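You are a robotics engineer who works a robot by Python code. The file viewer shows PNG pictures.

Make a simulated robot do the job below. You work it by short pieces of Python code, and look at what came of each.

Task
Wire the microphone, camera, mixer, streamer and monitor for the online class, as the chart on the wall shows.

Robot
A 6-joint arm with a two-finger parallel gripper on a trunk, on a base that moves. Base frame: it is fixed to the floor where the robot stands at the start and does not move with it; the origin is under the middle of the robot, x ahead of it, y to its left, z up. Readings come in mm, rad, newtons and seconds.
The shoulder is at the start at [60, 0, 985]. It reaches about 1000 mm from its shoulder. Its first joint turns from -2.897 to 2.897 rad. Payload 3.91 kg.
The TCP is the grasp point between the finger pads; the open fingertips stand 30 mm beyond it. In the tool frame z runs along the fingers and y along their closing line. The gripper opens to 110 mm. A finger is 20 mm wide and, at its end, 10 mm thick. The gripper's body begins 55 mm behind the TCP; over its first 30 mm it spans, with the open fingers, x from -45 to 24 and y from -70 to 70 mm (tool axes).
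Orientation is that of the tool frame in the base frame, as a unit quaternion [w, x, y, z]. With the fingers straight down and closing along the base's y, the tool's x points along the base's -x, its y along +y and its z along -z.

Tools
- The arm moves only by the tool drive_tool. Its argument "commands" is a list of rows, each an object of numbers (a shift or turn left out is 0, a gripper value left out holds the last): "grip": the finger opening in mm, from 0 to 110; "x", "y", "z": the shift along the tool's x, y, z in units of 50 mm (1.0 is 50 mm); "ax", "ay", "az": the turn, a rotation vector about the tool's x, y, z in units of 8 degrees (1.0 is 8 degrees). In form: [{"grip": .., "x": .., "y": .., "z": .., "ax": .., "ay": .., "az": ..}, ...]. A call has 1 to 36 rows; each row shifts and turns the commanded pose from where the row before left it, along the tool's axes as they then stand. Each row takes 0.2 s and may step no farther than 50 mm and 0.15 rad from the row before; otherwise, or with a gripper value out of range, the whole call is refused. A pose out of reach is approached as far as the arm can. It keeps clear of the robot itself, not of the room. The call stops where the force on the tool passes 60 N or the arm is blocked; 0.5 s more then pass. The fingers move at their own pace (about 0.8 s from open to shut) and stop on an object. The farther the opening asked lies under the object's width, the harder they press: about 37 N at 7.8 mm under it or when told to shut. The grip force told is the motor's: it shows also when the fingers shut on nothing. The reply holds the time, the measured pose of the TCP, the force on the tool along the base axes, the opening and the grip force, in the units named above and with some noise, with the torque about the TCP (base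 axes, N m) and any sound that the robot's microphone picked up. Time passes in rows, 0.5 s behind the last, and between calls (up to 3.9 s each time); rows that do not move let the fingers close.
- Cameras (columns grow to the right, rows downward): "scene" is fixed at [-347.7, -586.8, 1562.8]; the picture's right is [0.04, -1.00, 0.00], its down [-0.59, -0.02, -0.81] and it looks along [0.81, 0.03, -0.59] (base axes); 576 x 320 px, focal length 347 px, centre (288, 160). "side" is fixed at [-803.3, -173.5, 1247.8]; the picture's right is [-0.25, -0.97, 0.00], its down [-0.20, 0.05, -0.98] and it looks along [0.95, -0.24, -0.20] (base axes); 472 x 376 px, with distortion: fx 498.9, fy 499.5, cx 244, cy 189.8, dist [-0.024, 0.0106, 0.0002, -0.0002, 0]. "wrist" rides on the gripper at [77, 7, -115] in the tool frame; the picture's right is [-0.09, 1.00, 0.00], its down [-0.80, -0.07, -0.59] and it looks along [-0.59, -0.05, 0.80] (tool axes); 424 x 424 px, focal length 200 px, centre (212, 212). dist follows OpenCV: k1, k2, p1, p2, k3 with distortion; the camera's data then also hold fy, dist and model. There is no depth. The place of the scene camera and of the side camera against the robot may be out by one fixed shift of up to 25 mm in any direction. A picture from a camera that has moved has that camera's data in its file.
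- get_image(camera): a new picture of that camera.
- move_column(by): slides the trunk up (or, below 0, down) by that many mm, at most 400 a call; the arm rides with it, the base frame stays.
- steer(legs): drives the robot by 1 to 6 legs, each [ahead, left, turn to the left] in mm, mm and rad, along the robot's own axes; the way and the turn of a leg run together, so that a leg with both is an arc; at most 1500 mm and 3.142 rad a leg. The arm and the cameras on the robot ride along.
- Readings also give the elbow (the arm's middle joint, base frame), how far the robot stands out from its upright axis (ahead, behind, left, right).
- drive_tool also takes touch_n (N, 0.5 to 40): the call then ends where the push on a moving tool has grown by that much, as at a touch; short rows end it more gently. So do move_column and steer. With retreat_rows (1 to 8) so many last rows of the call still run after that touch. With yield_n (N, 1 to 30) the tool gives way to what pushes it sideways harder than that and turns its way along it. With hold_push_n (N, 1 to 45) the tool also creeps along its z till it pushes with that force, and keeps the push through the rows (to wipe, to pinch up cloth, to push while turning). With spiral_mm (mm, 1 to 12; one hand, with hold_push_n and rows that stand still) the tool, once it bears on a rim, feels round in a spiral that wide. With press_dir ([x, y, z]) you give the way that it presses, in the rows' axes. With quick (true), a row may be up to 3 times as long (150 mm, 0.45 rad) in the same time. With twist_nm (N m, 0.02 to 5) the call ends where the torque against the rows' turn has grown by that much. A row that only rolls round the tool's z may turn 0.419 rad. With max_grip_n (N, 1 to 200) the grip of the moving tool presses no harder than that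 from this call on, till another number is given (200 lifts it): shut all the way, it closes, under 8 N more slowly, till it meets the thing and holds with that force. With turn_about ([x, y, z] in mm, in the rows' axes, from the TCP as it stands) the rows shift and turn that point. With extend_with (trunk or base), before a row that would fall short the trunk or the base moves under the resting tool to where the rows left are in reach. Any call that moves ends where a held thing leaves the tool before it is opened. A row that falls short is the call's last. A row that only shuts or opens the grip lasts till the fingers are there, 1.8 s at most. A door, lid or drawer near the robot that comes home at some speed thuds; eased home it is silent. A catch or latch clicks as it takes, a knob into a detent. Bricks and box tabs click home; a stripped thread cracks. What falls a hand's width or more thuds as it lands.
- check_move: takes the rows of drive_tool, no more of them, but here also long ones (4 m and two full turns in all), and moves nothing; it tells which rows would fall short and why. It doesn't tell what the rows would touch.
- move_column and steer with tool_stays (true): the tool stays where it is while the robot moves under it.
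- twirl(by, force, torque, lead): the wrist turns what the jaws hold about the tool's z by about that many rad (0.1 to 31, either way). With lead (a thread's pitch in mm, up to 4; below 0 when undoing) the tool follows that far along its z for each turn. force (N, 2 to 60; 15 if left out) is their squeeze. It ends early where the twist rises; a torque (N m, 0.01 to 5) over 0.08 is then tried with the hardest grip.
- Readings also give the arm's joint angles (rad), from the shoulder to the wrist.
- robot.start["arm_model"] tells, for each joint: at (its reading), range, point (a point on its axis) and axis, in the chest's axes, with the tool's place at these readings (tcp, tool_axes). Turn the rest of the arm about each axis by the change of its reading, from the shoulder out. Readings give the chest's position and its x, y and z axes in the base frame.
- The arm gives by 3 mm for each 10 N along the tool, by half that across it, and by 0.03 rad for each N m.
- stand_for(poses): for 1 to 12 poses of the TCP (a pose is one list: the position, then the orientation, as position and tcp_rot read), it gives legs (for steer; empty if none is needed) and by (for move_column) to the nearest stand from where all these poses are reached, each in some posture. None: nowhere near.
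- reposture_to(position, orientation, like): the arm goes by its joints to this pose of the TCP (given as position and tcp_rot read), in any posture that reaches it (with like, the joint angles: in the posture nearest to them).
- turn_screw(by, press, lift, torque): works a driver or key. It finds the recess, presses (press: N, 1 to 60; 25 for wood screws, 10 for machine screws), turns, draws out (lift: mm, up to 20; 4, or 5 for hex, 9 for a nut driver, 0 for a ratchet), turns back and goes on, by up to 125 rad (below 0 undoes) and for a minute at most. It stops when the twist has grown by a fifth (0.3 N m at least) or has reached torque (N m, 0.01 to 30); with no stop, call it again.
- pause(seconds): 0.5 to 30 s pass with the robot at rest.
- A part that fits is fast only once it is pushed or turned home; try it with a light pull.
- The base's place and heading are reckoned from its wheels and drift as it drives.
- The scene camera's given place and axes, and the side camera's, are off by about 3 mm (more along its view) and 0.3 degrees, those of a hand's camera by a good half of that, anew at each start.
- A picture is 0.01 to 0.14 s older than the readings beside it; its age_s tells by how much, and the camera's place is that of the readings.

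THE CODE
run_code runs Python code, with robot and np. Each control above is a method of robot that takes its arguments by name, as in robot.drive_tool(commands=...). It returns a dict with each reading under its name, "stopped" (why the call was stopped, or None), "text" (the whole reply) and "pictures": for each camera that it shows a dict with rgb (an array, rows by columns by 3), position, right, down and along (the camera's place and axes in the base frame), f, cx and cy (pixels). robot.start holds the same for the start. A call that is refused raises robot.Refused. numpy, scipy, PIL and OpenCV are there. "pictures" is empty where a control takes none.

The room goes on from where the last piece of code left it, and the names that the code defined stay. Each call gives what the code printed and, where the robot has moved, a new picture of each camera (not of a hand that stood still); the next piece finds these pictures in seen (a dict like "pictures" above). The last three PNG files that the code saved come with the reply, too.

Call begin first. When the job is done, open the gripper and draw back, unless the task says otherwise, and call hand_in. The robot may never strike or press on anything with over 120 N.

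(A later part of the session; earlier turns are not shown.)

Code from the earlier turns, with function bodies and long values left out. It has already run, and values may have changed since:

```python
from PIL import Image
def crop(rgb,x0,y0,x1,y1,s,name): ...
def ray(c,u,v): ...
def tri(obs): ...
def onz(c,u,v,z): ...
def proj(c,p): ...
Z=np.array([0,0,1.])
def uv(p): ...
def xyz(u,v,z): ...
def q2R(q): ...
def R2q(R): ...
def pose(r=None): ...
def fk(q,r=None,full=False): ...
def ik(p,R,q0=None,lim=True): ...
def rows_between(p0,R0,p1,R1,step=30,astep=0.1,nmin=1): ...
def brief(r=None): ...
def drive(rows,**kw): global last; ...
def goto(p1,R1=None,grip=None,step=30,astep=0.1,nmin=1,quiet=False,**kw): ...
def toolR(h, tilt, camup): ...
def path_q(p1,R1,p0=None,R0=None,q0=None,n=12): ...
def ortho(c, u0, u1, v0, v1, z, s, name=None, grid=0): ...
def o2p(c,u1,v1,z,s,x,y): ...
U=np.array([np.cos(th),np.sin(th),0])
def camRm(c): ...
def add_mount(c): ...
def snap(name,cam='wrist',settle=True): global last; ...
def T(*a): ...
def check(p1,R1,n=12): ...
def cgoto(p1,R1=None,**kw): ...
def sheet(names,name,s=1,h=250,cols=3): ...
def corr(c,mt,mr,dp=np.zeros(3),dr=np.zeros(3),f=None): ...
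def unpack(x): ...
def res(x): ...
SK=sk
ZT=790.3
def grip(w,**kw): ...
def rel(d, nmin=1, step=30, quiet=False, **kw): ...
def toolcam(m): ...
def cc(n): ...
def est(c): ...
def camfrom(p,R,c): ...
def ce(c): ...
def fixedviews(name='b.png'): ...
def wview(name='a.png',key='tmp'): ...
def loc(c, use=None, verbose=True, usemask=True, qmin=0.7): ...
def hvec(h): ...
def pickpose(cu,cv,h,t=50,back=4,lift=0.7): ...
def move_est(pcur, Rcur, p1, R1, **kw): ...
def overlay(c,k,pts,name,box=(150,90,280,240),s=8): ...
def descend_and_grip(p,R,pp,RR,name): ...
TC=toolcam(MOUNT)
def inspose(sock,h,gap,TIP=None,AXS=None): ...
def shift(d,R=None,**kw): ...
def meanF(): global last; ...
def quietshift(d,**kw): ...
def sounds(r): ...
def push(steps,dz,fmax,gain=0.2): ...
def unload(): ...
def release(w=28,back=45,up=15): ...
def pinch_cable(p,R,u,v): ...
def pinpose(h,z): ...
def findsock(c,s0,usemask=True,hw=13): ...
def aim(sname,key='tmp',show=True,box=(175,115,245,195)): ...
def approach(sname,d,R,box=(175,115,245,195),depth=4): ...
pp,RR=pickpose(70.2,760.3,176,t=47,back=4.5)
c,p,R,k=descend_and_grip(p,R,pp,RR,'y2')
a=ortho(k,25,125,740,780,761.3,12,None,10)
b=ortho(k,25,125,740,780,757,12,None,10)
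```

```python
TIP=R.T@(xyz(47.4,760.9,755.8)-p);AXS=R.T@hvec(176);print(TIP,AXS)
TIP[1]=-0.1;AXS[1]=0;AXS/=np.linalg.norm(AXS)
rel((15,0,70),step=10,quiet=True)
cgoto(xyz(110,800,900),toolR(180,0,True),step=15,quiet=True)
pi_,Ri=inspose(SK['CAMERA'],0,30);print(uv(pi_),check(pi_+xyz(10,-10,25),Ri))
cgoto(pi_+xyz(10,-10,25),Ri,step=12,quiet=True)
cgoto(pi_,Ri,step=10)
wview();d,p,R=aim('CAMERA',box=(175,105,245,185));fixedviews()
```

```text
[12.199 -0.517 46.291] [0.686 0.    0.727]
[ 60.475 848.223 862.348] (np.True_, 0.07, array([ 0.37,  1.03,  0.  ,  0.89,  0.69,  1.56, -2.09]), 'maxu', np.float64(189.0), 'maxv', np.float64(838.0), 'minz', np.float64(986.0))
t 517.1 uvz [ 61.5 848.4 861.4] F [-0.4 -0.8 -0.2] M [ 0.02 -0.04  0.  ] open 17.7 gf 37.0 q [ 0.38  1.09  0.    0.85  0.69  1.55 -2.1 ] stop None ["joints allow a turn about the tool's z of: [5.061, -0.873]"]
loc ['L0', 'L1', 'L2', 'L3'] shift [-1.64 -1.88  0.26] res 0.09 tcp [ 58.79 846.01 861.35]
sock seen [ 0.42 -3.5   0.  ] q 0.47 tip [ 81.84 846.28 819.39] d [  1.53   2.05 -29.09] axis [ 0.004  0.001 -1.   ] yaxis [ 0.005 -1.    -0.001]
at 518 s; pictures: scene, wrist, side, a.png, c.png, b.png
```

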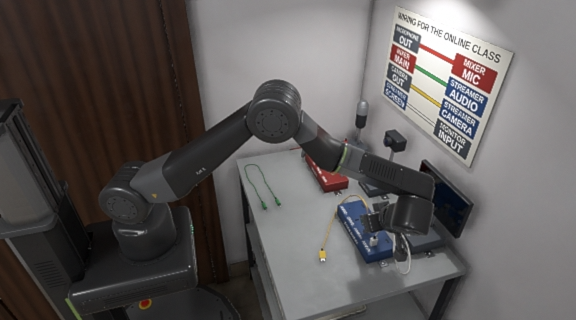

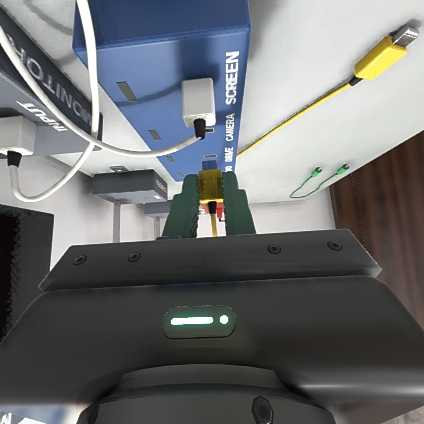

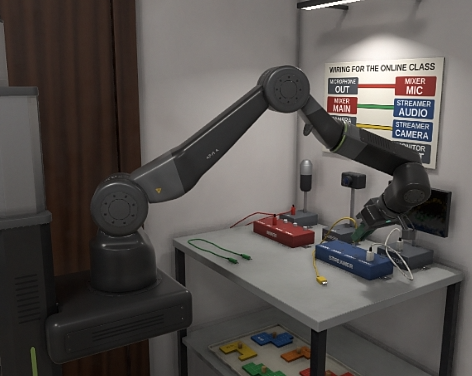

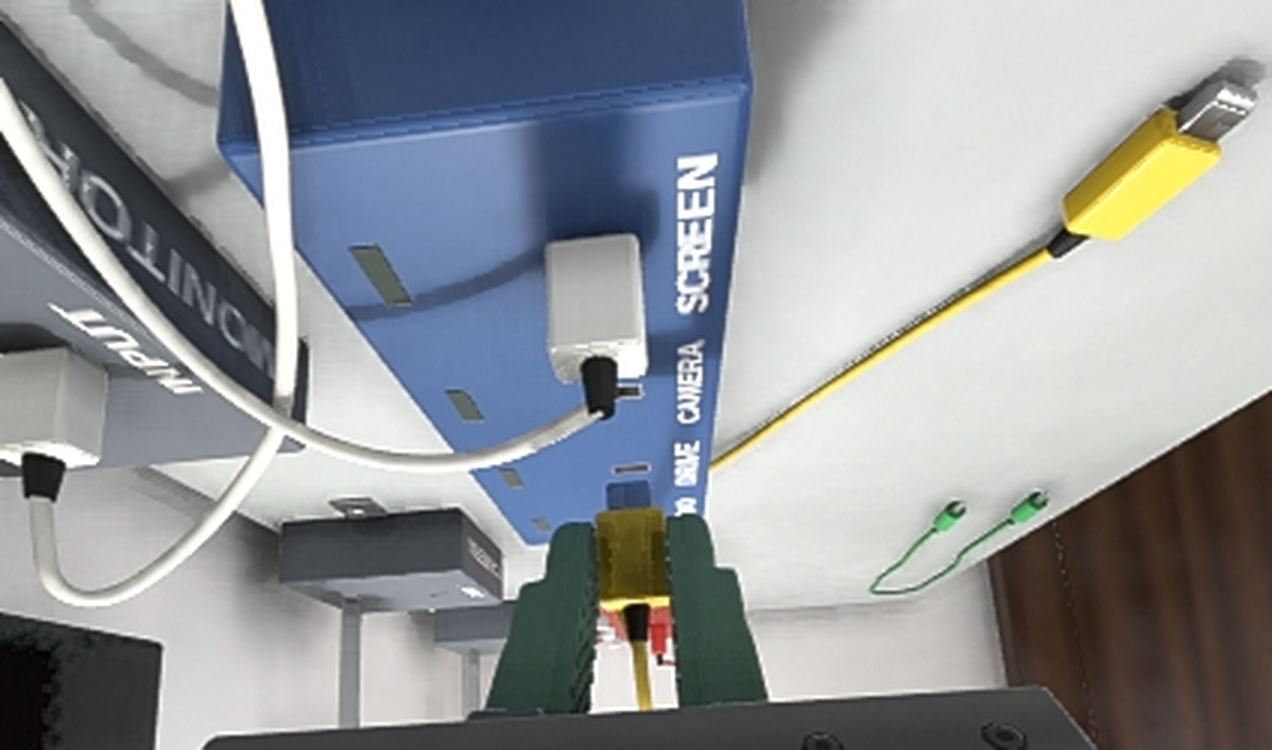

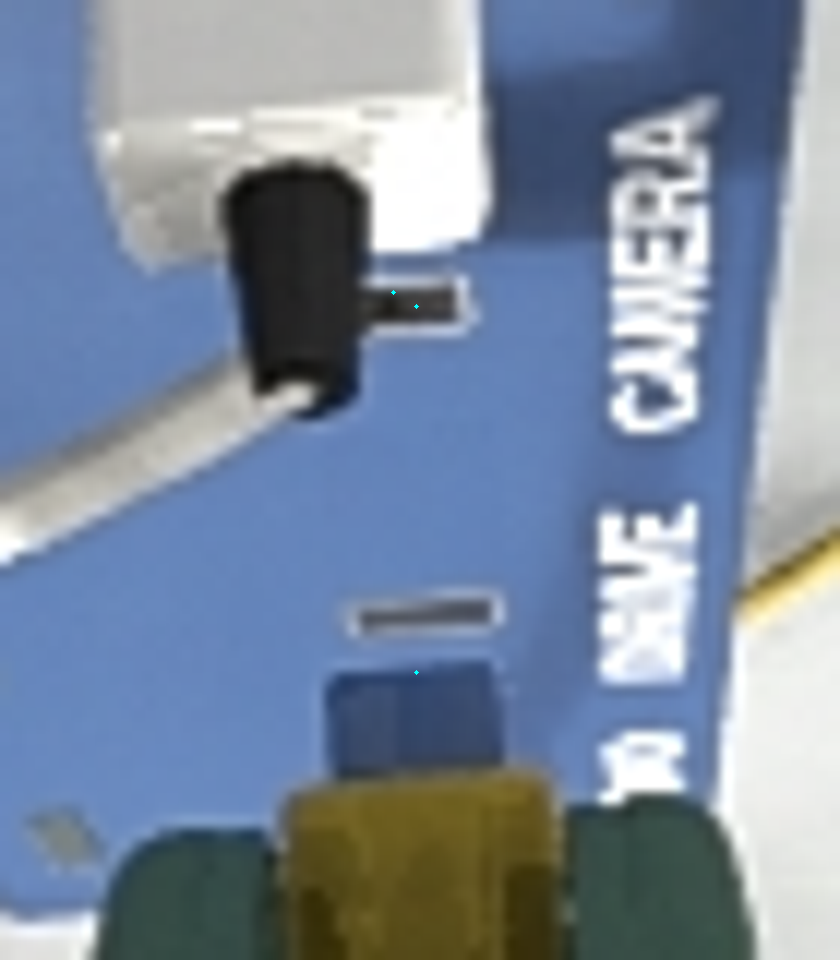

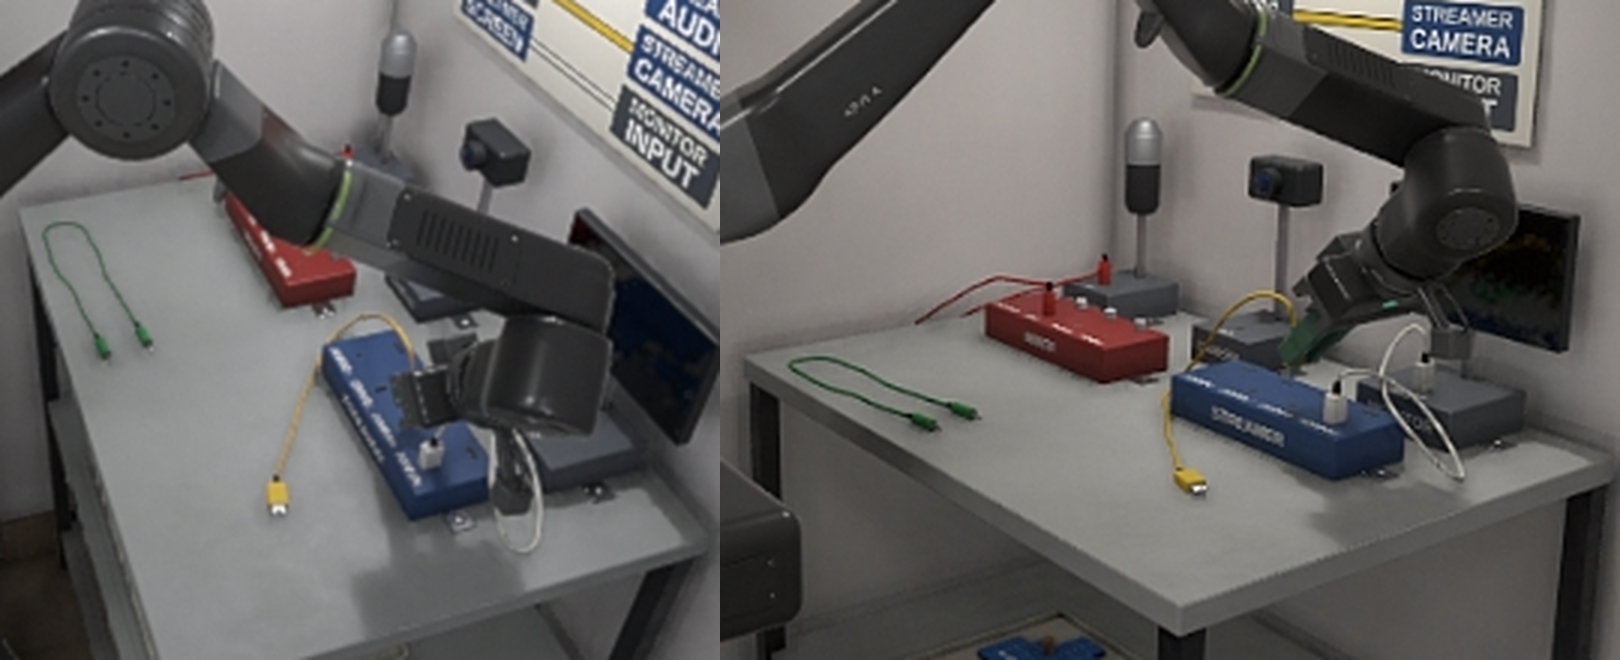

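```python
d,p,R=approach('CAMERA',d,R)
wview()
```

```text
t 519.1 uvz [ 63.  848.6 842.3] F [0.6 0.9 0.1] M [ 0.03  0.01 -0.03] open 17.7 gf 36.7 q [ 0.38  1.12  0.    0.85  0.7   1.52 -2.12] stop None ["joints allow a turn about the tool's z of: [5.061, -0.873]"]
loc ['L0', 'L1'] shift [-1.31 -0.42 -0.01] res 0.22 tcp [ 60.79 847.72 842.32]
sock seen [-0.42 -5.25  0.  ] q 0.32 tip [ 83.84 847.94 800.36] d [ -0.47   0.39 -10.06] axis [ 0.004  0.001 -1.   ] yaxis [ 0.003 -1.    -0.001]
t 520.5 uvz [ 62.3 849.3 837.5] F [-0.5  0.3 -0.4] M [-0.04 -0.    0.02] open 17.7 gf 37.1 q [ 0.38  1.13  0.    0.85  0.7   1.52 -2.12] stop None ["joints allow a turn about the tool's z of: [5.061, -0.873]"]
loc ['L0', 'L1', 'L2'] shift [-2.05 -1.36  0.03] res 0.17 tcp [ 59.24 847.95 837.27]
sock seen [ 1.67 -6.    0.  ] q 0.2 tip [ 82.32 848.14 795.32] d [ 1.05  0.18 -5.02] axis [ 0.004  0.    -1.   ] yaxis [ 0.004 -1.    -0.   ]
t 521.6 uvz [ 62.7 852.1 836.8] F [-0.2 -0.9  0.1] M [ 0.01  0.03 -0.02] open 17.7 gf 37.3 q [ 0.38  1.13  0.    0.85  0.7   1.52 -2.12] stop None ["joints allow a turn about the tool's z of: [5.061, -0.873]"]
t 523.8 uvz [ 62.1 849.1 829. ] F [-1.  -0.   4.9] M [ 0.04  0.07 -0.02] open 17.7 gf 37.0 q [ 0.38  1.14  0.    0.85  0.7   1.51 -2.13] stop None ["joints allow a turn about the tool's z of: [5.061, -0.873]"]
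[-2.42 -1.21  5.72]
loc ['L1', 'L2'] shift [-0.23 -1.34 -0.66] res 0.08 tcp [ 61.27 848.27 828.89]
sock seen [3.5 0.5 0. ] q 0.18 tip [ 84.46 848.35 787.01] d [-1.09 -0.03  3.29] axis [ 0.007 -0.001 -1.   ] yaxis [ 0.002 -1.     0.001]
at 526 s; pictures: scene, wrist, side, c.png, a.png
```

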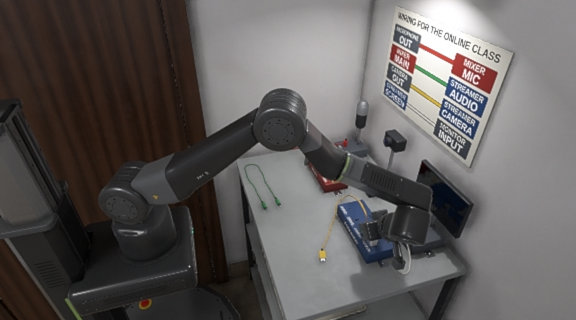

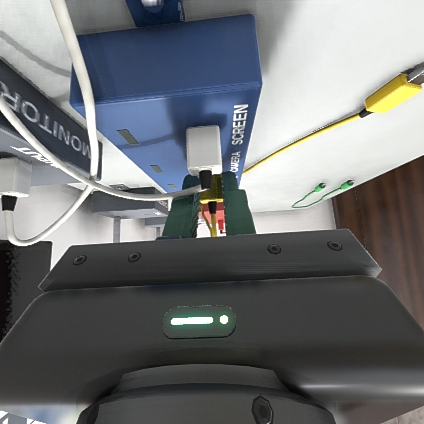

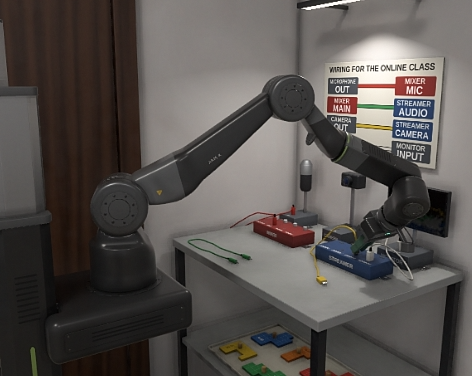

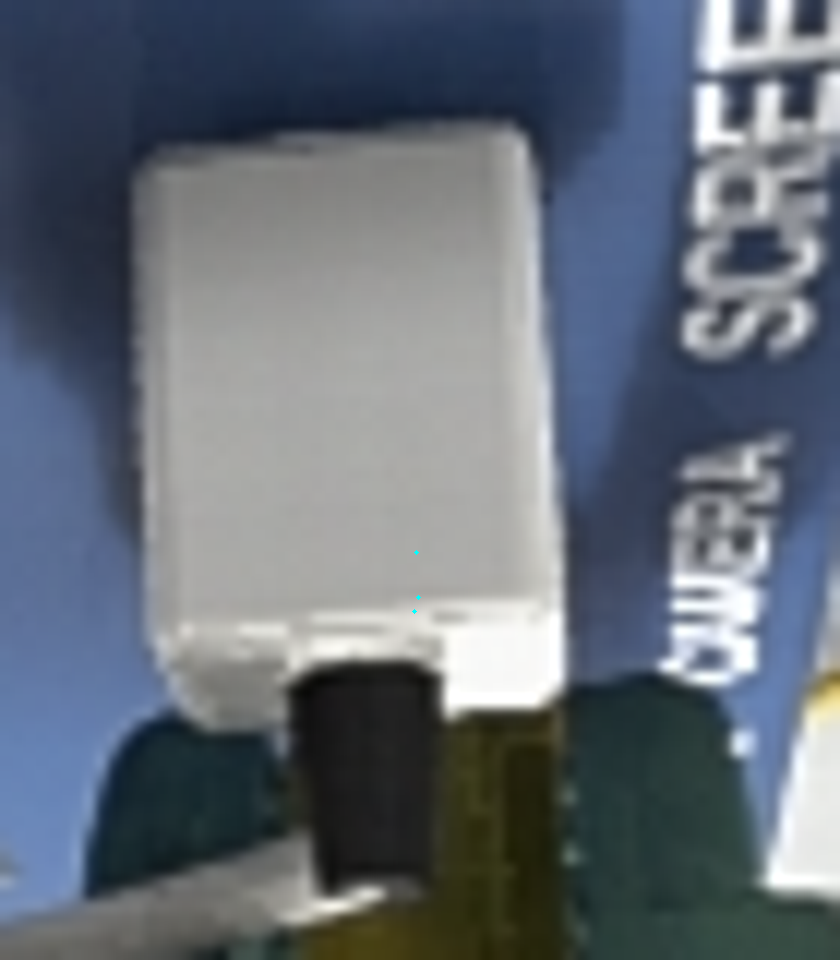

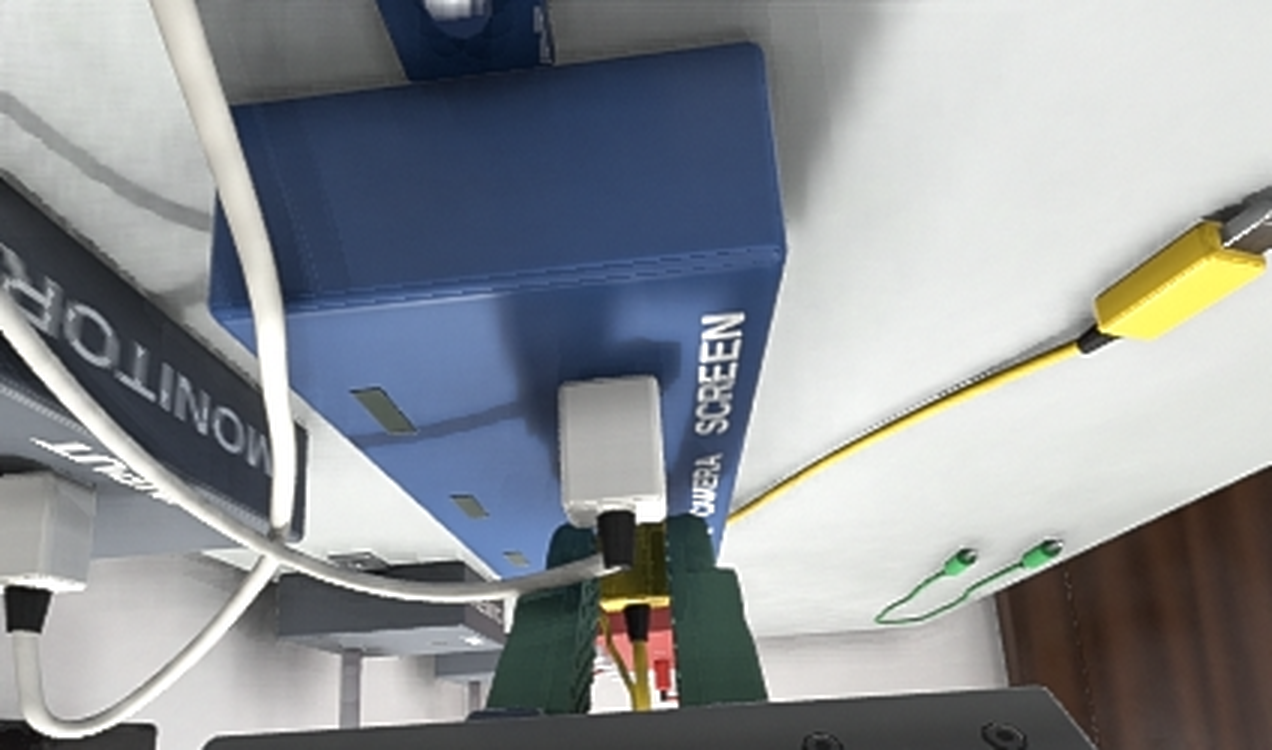

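```python
push(2,2,12)
d,p,R=aim('CAMERA',show=False)
```

```text
0 tip [ 85.8 850.5 788. ] F [-0.9 -0.8  7. ] M [0.04 0.16 0.05] [] None
1 tip [ 85. 849. 786.] F [-0.1  1.   9.1] M [-0.06  0.21 -0.03] [] None
loc ['L0', 'L1', 'L2'] shift [-1.33 -0.81 -0.27] res 0.13 tcp [ 59.9  847.49 827.62]
sock seen [-0.83 -8.92  0.  ] q 0.38 tip [ 83.32 848.   785.88] d [0.04 0.32 4.43] axis [ 0.013  0.007 -1.   ] yaxis [ 0.005 -1.    -0.007]
at 531 s; pictures: scene, wrist, side
```

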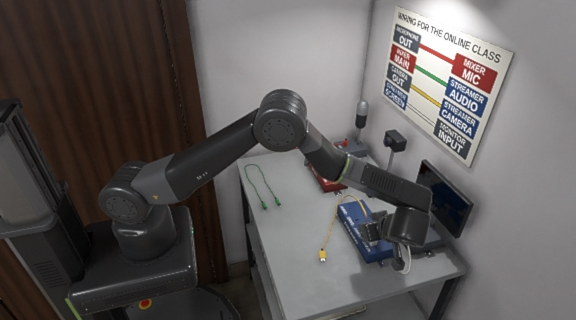

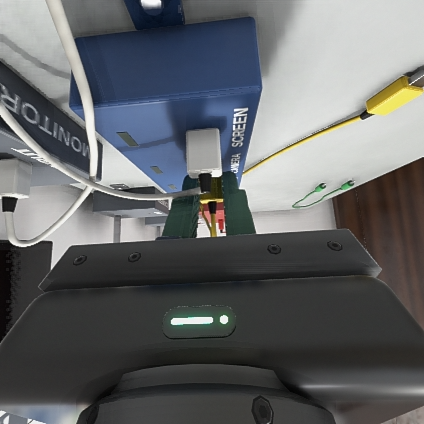

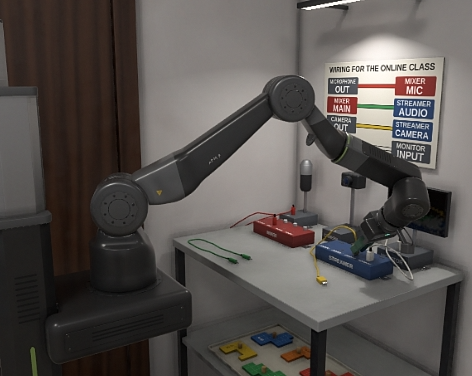

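```python
push(1,2,12)
d,p,R=aim('CAMERA',show=False)
unload()
d,p,R=aim('CAMERA',show=False)
```

```text
0 tip [ 85.8 849.7 783.3] F [-0.6 -1.   8.1] M [0.09 0.16 0.  ] ['heard: snap'] None
loc [] shift [0. 0. 0.] res None tcp [ 61.1  849.74 825.02]
sock seen [-0.33 -7.58  0.  ] q 0.49 tip [ 84.4 850.  783.2] d [-1.04 -1.67  7.1 ] axis [ 0.01   0.002 -1.   ] yaxis [ 0.004 -1.    -0.002]
unloaded [ 1.7 -0.2 -3.6]
loc ['L0', 'L1', 'L2'] shift [-1.23 -0.82 -0.37] res 0.14 tcp [ 61.08 848.07 824.41]
sock seen [-0.75 -9.25  0.  ] q 0.54 tip [ 84.12 848.27 782.45] d [-0.75  0.06  7.85] axis [ 0.004  0.001 -1.   ] yaxis [ 0.003 -1.    -0.001]
at 544 s; pictures: scene, wrist, side
```

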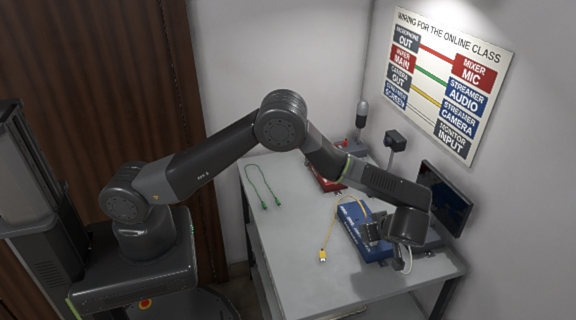

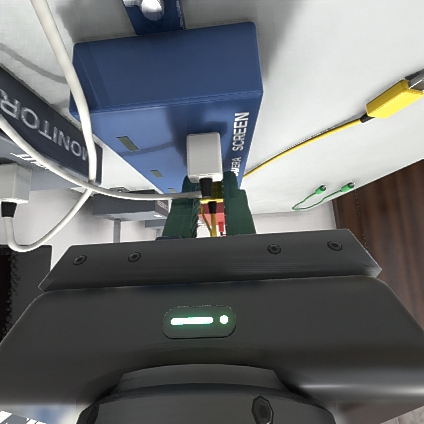

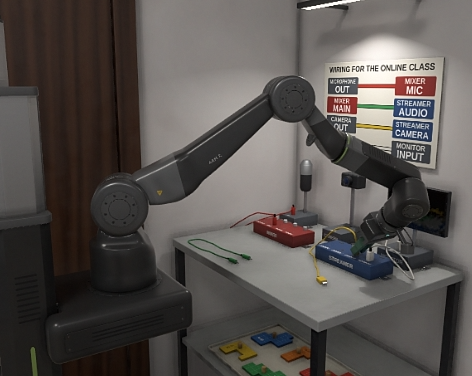

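```python
quietshift([0.2,0,-1.2]);print(meanF());grip(32);p,R=pose();goto(p-R[:,2]*45+25*Z,R,step=8)
cgoto(xyz(40,790,930),toolR(45,25,False),step=15,quiet=True)
# regrip pose: same hold as on the white plug (flat faces), tilt 40
AXS=np.array([np.sin(np.radians(40)),0,np.cos(np.radians(40))]);DN=np.array([-np.cos(np.radians(40)),0,np.sin(np.radians(40))])
corner=np.array([-10,0,30.]);TIP=corner-8.5*DN+(17+9.5)*AXS;print(TIP)
pg,Rg=inspose(SK['CAMERA'],90,-8.3);ph=pg-Rg[:,2]*50
print(uv(pg),check(ph+10*Z,Rg))
```

```text
[-1.288 -1.048  4.83 ]
t 548.3 uvz [ 32.1 850.4 879.5] F [-0.2  1.2  0.1] M [-0.02  0.04 -0.02] open 31.9 gf 0.1 q [ 0.42  1.1   0.    0.78  0.68  1.62 -2.09] stop None ["joints allow a turn about the tool's z of: [5.061, -0.873]"]
[13.545  0.    44.836]
[ 83.368 829.879 825.058] (np.True_, 0.07, array([ 0.21,  0.69,  0.  ,  1.64,  0.83,  0.19, -0.99]), 'maxu', np.float64(168.0), 'maxv', np.float64(746.0), 'minz', np.float64(977.0))
at 551 s; pictures: scene, wrist, side
```

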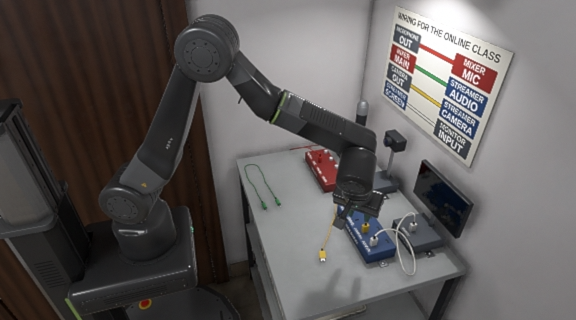

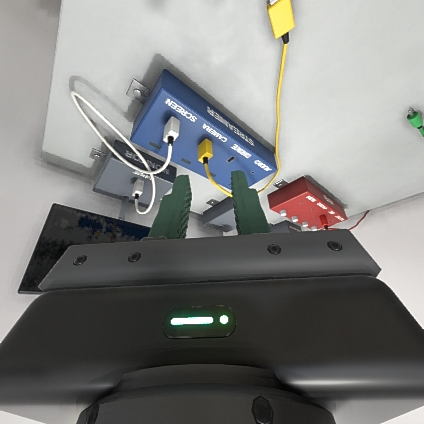

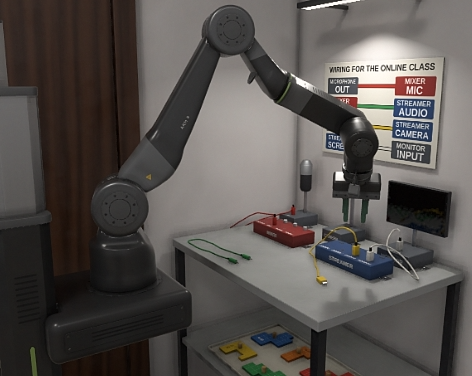

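```python
AXS=np.array([0.5,0,np.sqrt(3)/2]);TIP=np.array([0,0,22.])+24.9*AXS
pg,Rg=inspose(SK['CAMERA'],90,-8.3);ph=pg-Rg[:,2]*45
print(uv(pg),check(ph,Rg))
cgoto(ph+xyz(0,-20,20),Rg,step=15,quiet=True,grip=26);cgoto(ph,Rg,step=10)
c=wview('a.png','y2r');p,R,k=loc(c,use=['DRIVE','AUDIO','L0','L1','L2','L3'])
s=SK['CAMERA']
overlay(c,k,[xyz(s[0]+a,s[1]-9.25,ZT+z) for a in(-5.5,5.5) for z in (1,27)],'c.png',(160,90,260,210),8);
```

```text
[ 83.368 837.323 825.957] (np.True_, 0.15, array([ 0.15,  0.74,  0.  ,  1.58,  0.25,  0.31, -0.37]), 'maxu', np.float64(179.0), 'maxv', np.float64(749.0), 'minz', np.float64(982.0))
t 553.7 uvz [ 83.1 813.9 865.1] F [0.7 0.6 0.2] M [0.   0.03 0.  ] open 25.8 gf 0.0 q [ 0.15  0.74  0.    1.58  0.25  0.31 -0.37] stop None ["joints allow a turn about the tool's z of: [3.316, -2.618]"]
loc ['DRIVE', 'AUDIO', 'L2'] shift [-0.65 -0.69 -0.78] res 0.11 tcp [ 81.58 812.06 864.05]
at 554 s; pictures: scene, wrist, side, a.png, c.png
```

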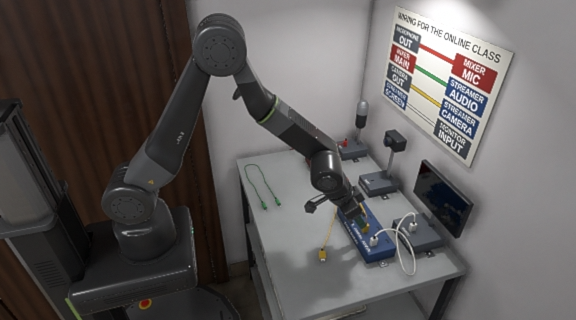

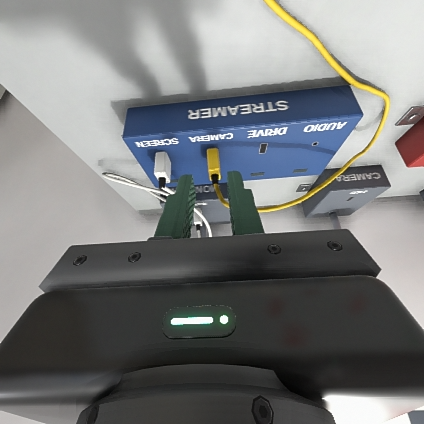

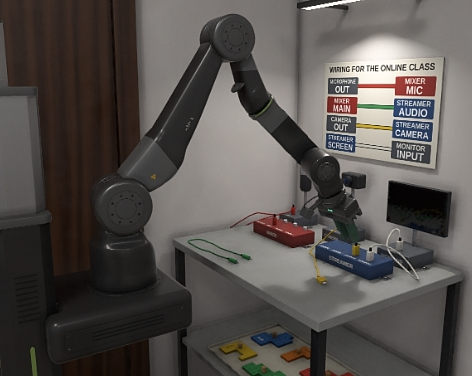

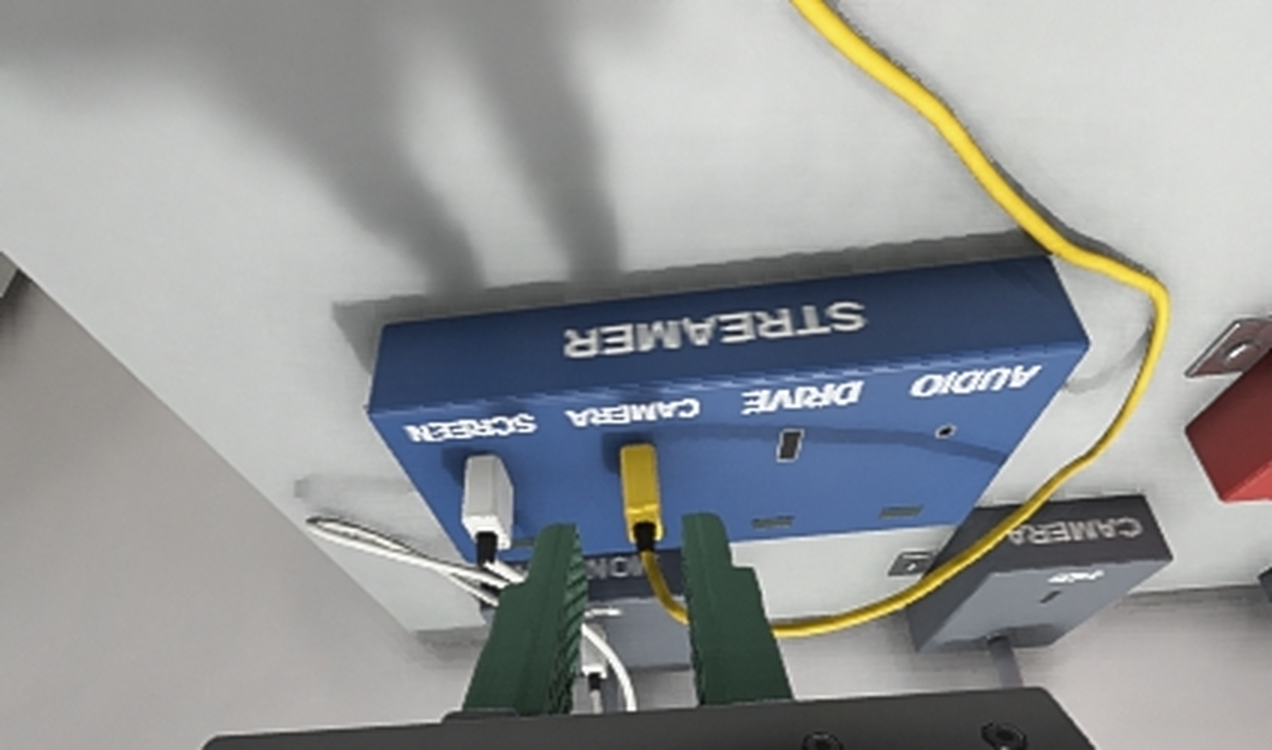

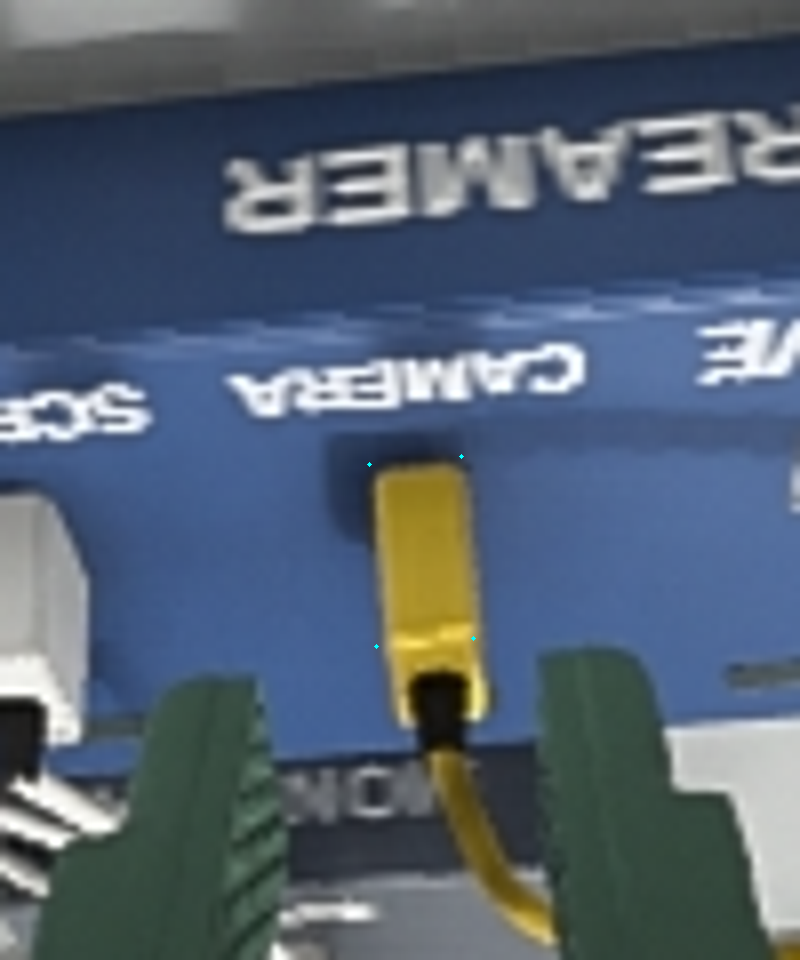

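```python
move_est(p,R,pg+0.3*U,Rg,step=5,touch_n=5)
c=snap('y2r1');p,R,k=loc(c,use=['DRIVE','AUDIO','L0','L1','L2','L3'])
print('want',uv(pg))
dd_=uv(pg)-uv(p)+[0.3,0,0]
if np.abs(dd_).max()>0.7: shift(dd_,R)
grip(0);brief();print(meanF())
c=snap('y2r2');p,R,k=loc(c,use=['DRIVE','AUDIO','L0','L1','L2','L3'])
overlay(c,k,[xyz(s[0]+a,s[1]-9.25,ZT+z) for a in(-5.5,5.5) for z in (1,27)],'c.png',(170,130,250,220),10);
TIP=R.T@(xyz(s[0],s[1],ZT-8.4)-p);AXS=R.T@(-Z);print(TIP,AXS)
```

```text
t 556.7 uvz [ 84.2 840.3 825. ] F [-0.3 -0.7  0. ] M [-0.    0.01  0.01] open 25.8 gf 0.1 q [ 0.14  0.85  0.    1.5   0.28  0.28 -0.4 ] stop None ["joints allow a turn about the tool's z of: [3.316, -2.618]"]
loc ['AUDIO', 'L1', 'L2'] shift [ 0.07  0.15 -0.29] res 0.53 tcp [ 82.57 839.72 824.06]
want [ 83.368 837.323 825.957]
t 557.7 uvz [ 85.7 837.8 826.9] F [ 0.7 -0.1 -0.1] M [0.   0.   0.01] open 25.8 gf 0.1 q [ 0.14  0.84  0.    1.51  0.28  0.28 -0.4 ] stop None ["joints allow a turn about the tool's z of: [3.316, -2.618]"]
t 558.5 uvz [ 85.5 837.7 827.1] F [-0.  -0.3  0.1] M [ 0.   -0.01 -0.02] open 9.8 gf 36.9 q [ 0.14  0.84  0.    1.51  0.28  0.28 -0.4 ] stop None ['mean force: [-0.09, 0.24, 0.2]', "joints allow a turn about the tool's z of: [3.316, -2.618]"]
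[-0.525  0.141 -0.14 ]
loc ['AUDIO', 'L2'] shift [-0.62 -0.72  0.15] res 0.05 tcp [ 83.61 836.56 826.44]
[12.038 -0.336 44.465] [ 0.499 -0.001  0.867]
at 560 s; pictures: scene, wrist, side, c.png
```

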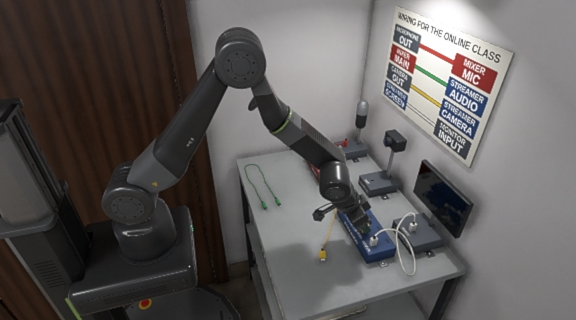

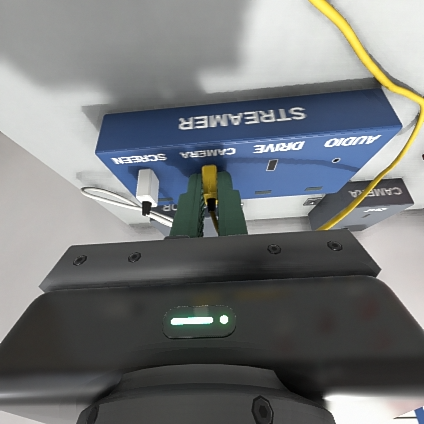

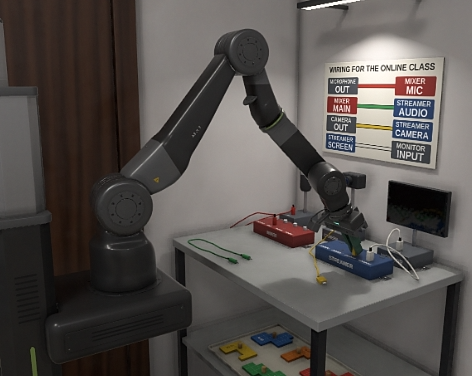

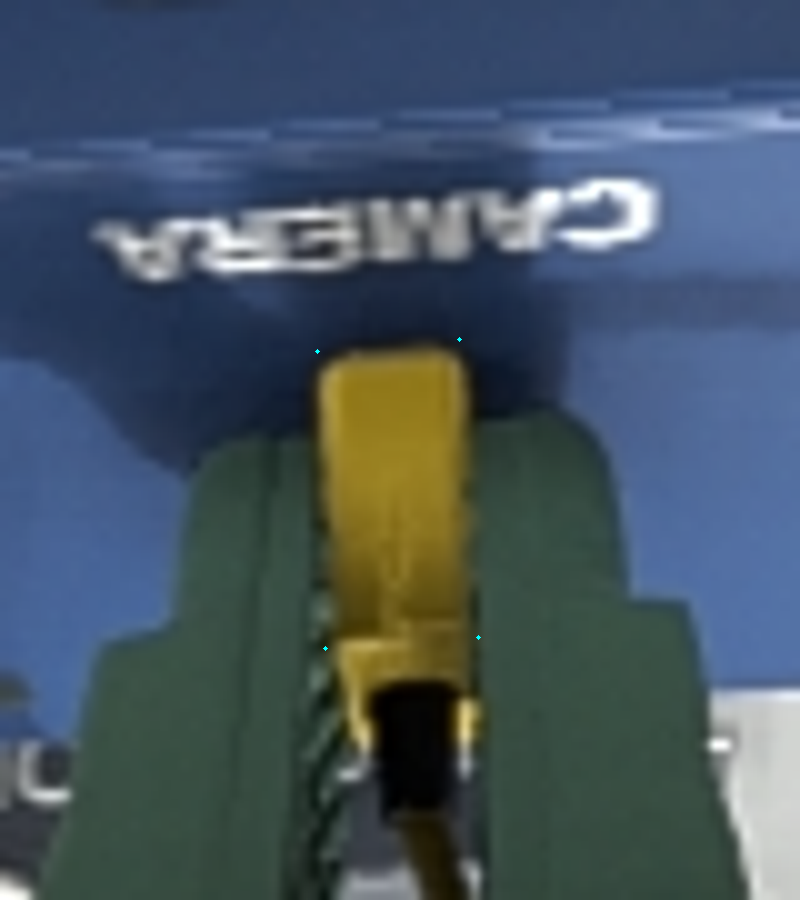

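```python
for i in range(10):
    r=quietshift([0,0,2],nmin=3);snd=sounds(r);F=meanF();p,R=pose()
    print(i,uv(p+R@TIP).round(1),F.round(1),snd,r['stopped'])
    if F[2]<-20 or uv(p+R@TIP)[2]>795: break
c=snap('y2r3');overlay(c,TC,[TIP],'c.png',(170,130,250,220),10);
```

```text
0 [ 85.2 849.5 782.6] [-2.6  2.6 -6. ] [] None
1 [ 85.2 849.3 782.9] [-2.8  2.9 -7.4] [] None
2 [ 85.3 849.3 784. ] [-1.2  3.4 -8.7] [] None
3 [ 85.  848.  791.2] [-1.7 -0.1  0.6] ['heard: pop'] None
4 [ 84.7 848.4 791.8] [ 0.   0.1 -0.3] [] None
5 [ 85.2 848.5 793.2] [ 0.4 -0.3 -0.2] [] None
6 [ 85.  849.  797.2] [ 0.1  0.2 -0.2] [] None
at 573 s; pictures: scene, wrist, side, c.png
```

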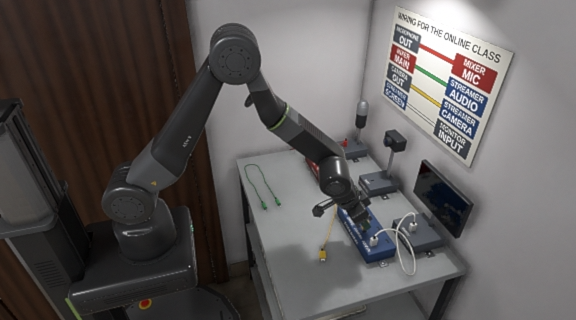

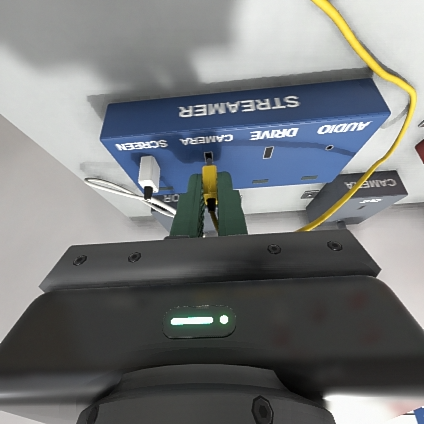

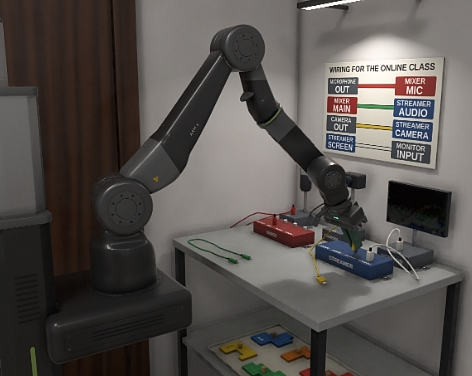

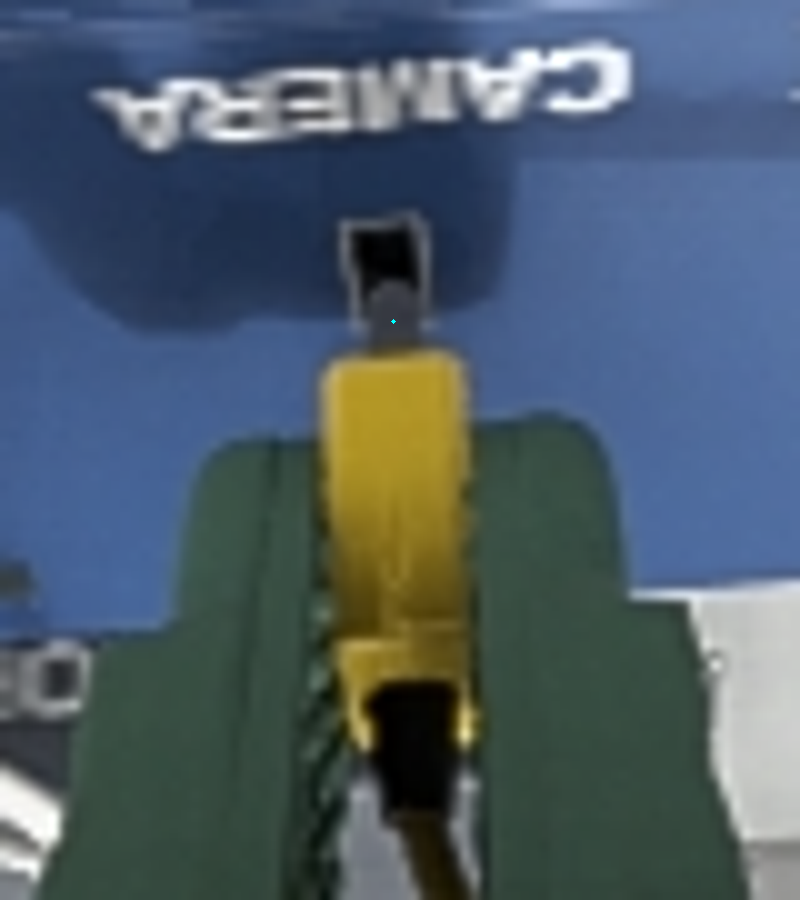

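```python
TIP[1]=-0.25
pi_,Ri=inspose(SK['COUT'],90,25)
rel((0,0,70),step=12,quiet=True)
print(check(pi_+xyz(0,-60,40),Ri))
cgoto(pi_+xyz(0,-60,40),Ri,step=12,quiet=True)
cgoto(pi_,Ri,step=8,touch_n=5)
wview();d,p,R=aim('COUT');fixedviews()
```

```text
(np.True_, 0.07, array([-0.25,  0.82,  0.  ,  1.37, -0.27,  0.46,  0.45]), 'maxu', np.float64(299.0), 'maxv', np.float64(844.0), 'minz', np.float64(1017.0))
t 583.2 uvz [288.7 970.6 861.4] F [-0.6 -0.4  0.3] M [ 0.    0.   -0.01] open 9.8 gf 36.8 q [-0.22  0.98  0.    1.16 -0.22  0.5   0.38] stop None ["joints allow a turn about the tool's z of: [2.618, -3.316]"]
loc ['COUT'] shift [-2.09 -0.92 -0.53] res 0.02 tcp [286.43 969.95 861.14]
sock seen [0.08 0.08 0.  ] q 0.92 tip [286.18 981.65 816.59] d [  1.85   1.28 -26.28] axis [-0.002 -0.001 -1.   ] yaxis [ 1.    -0.002 -0.   ]
at 584 s; pictures: scene, wrist, side, a.png, c.png, b.png
```

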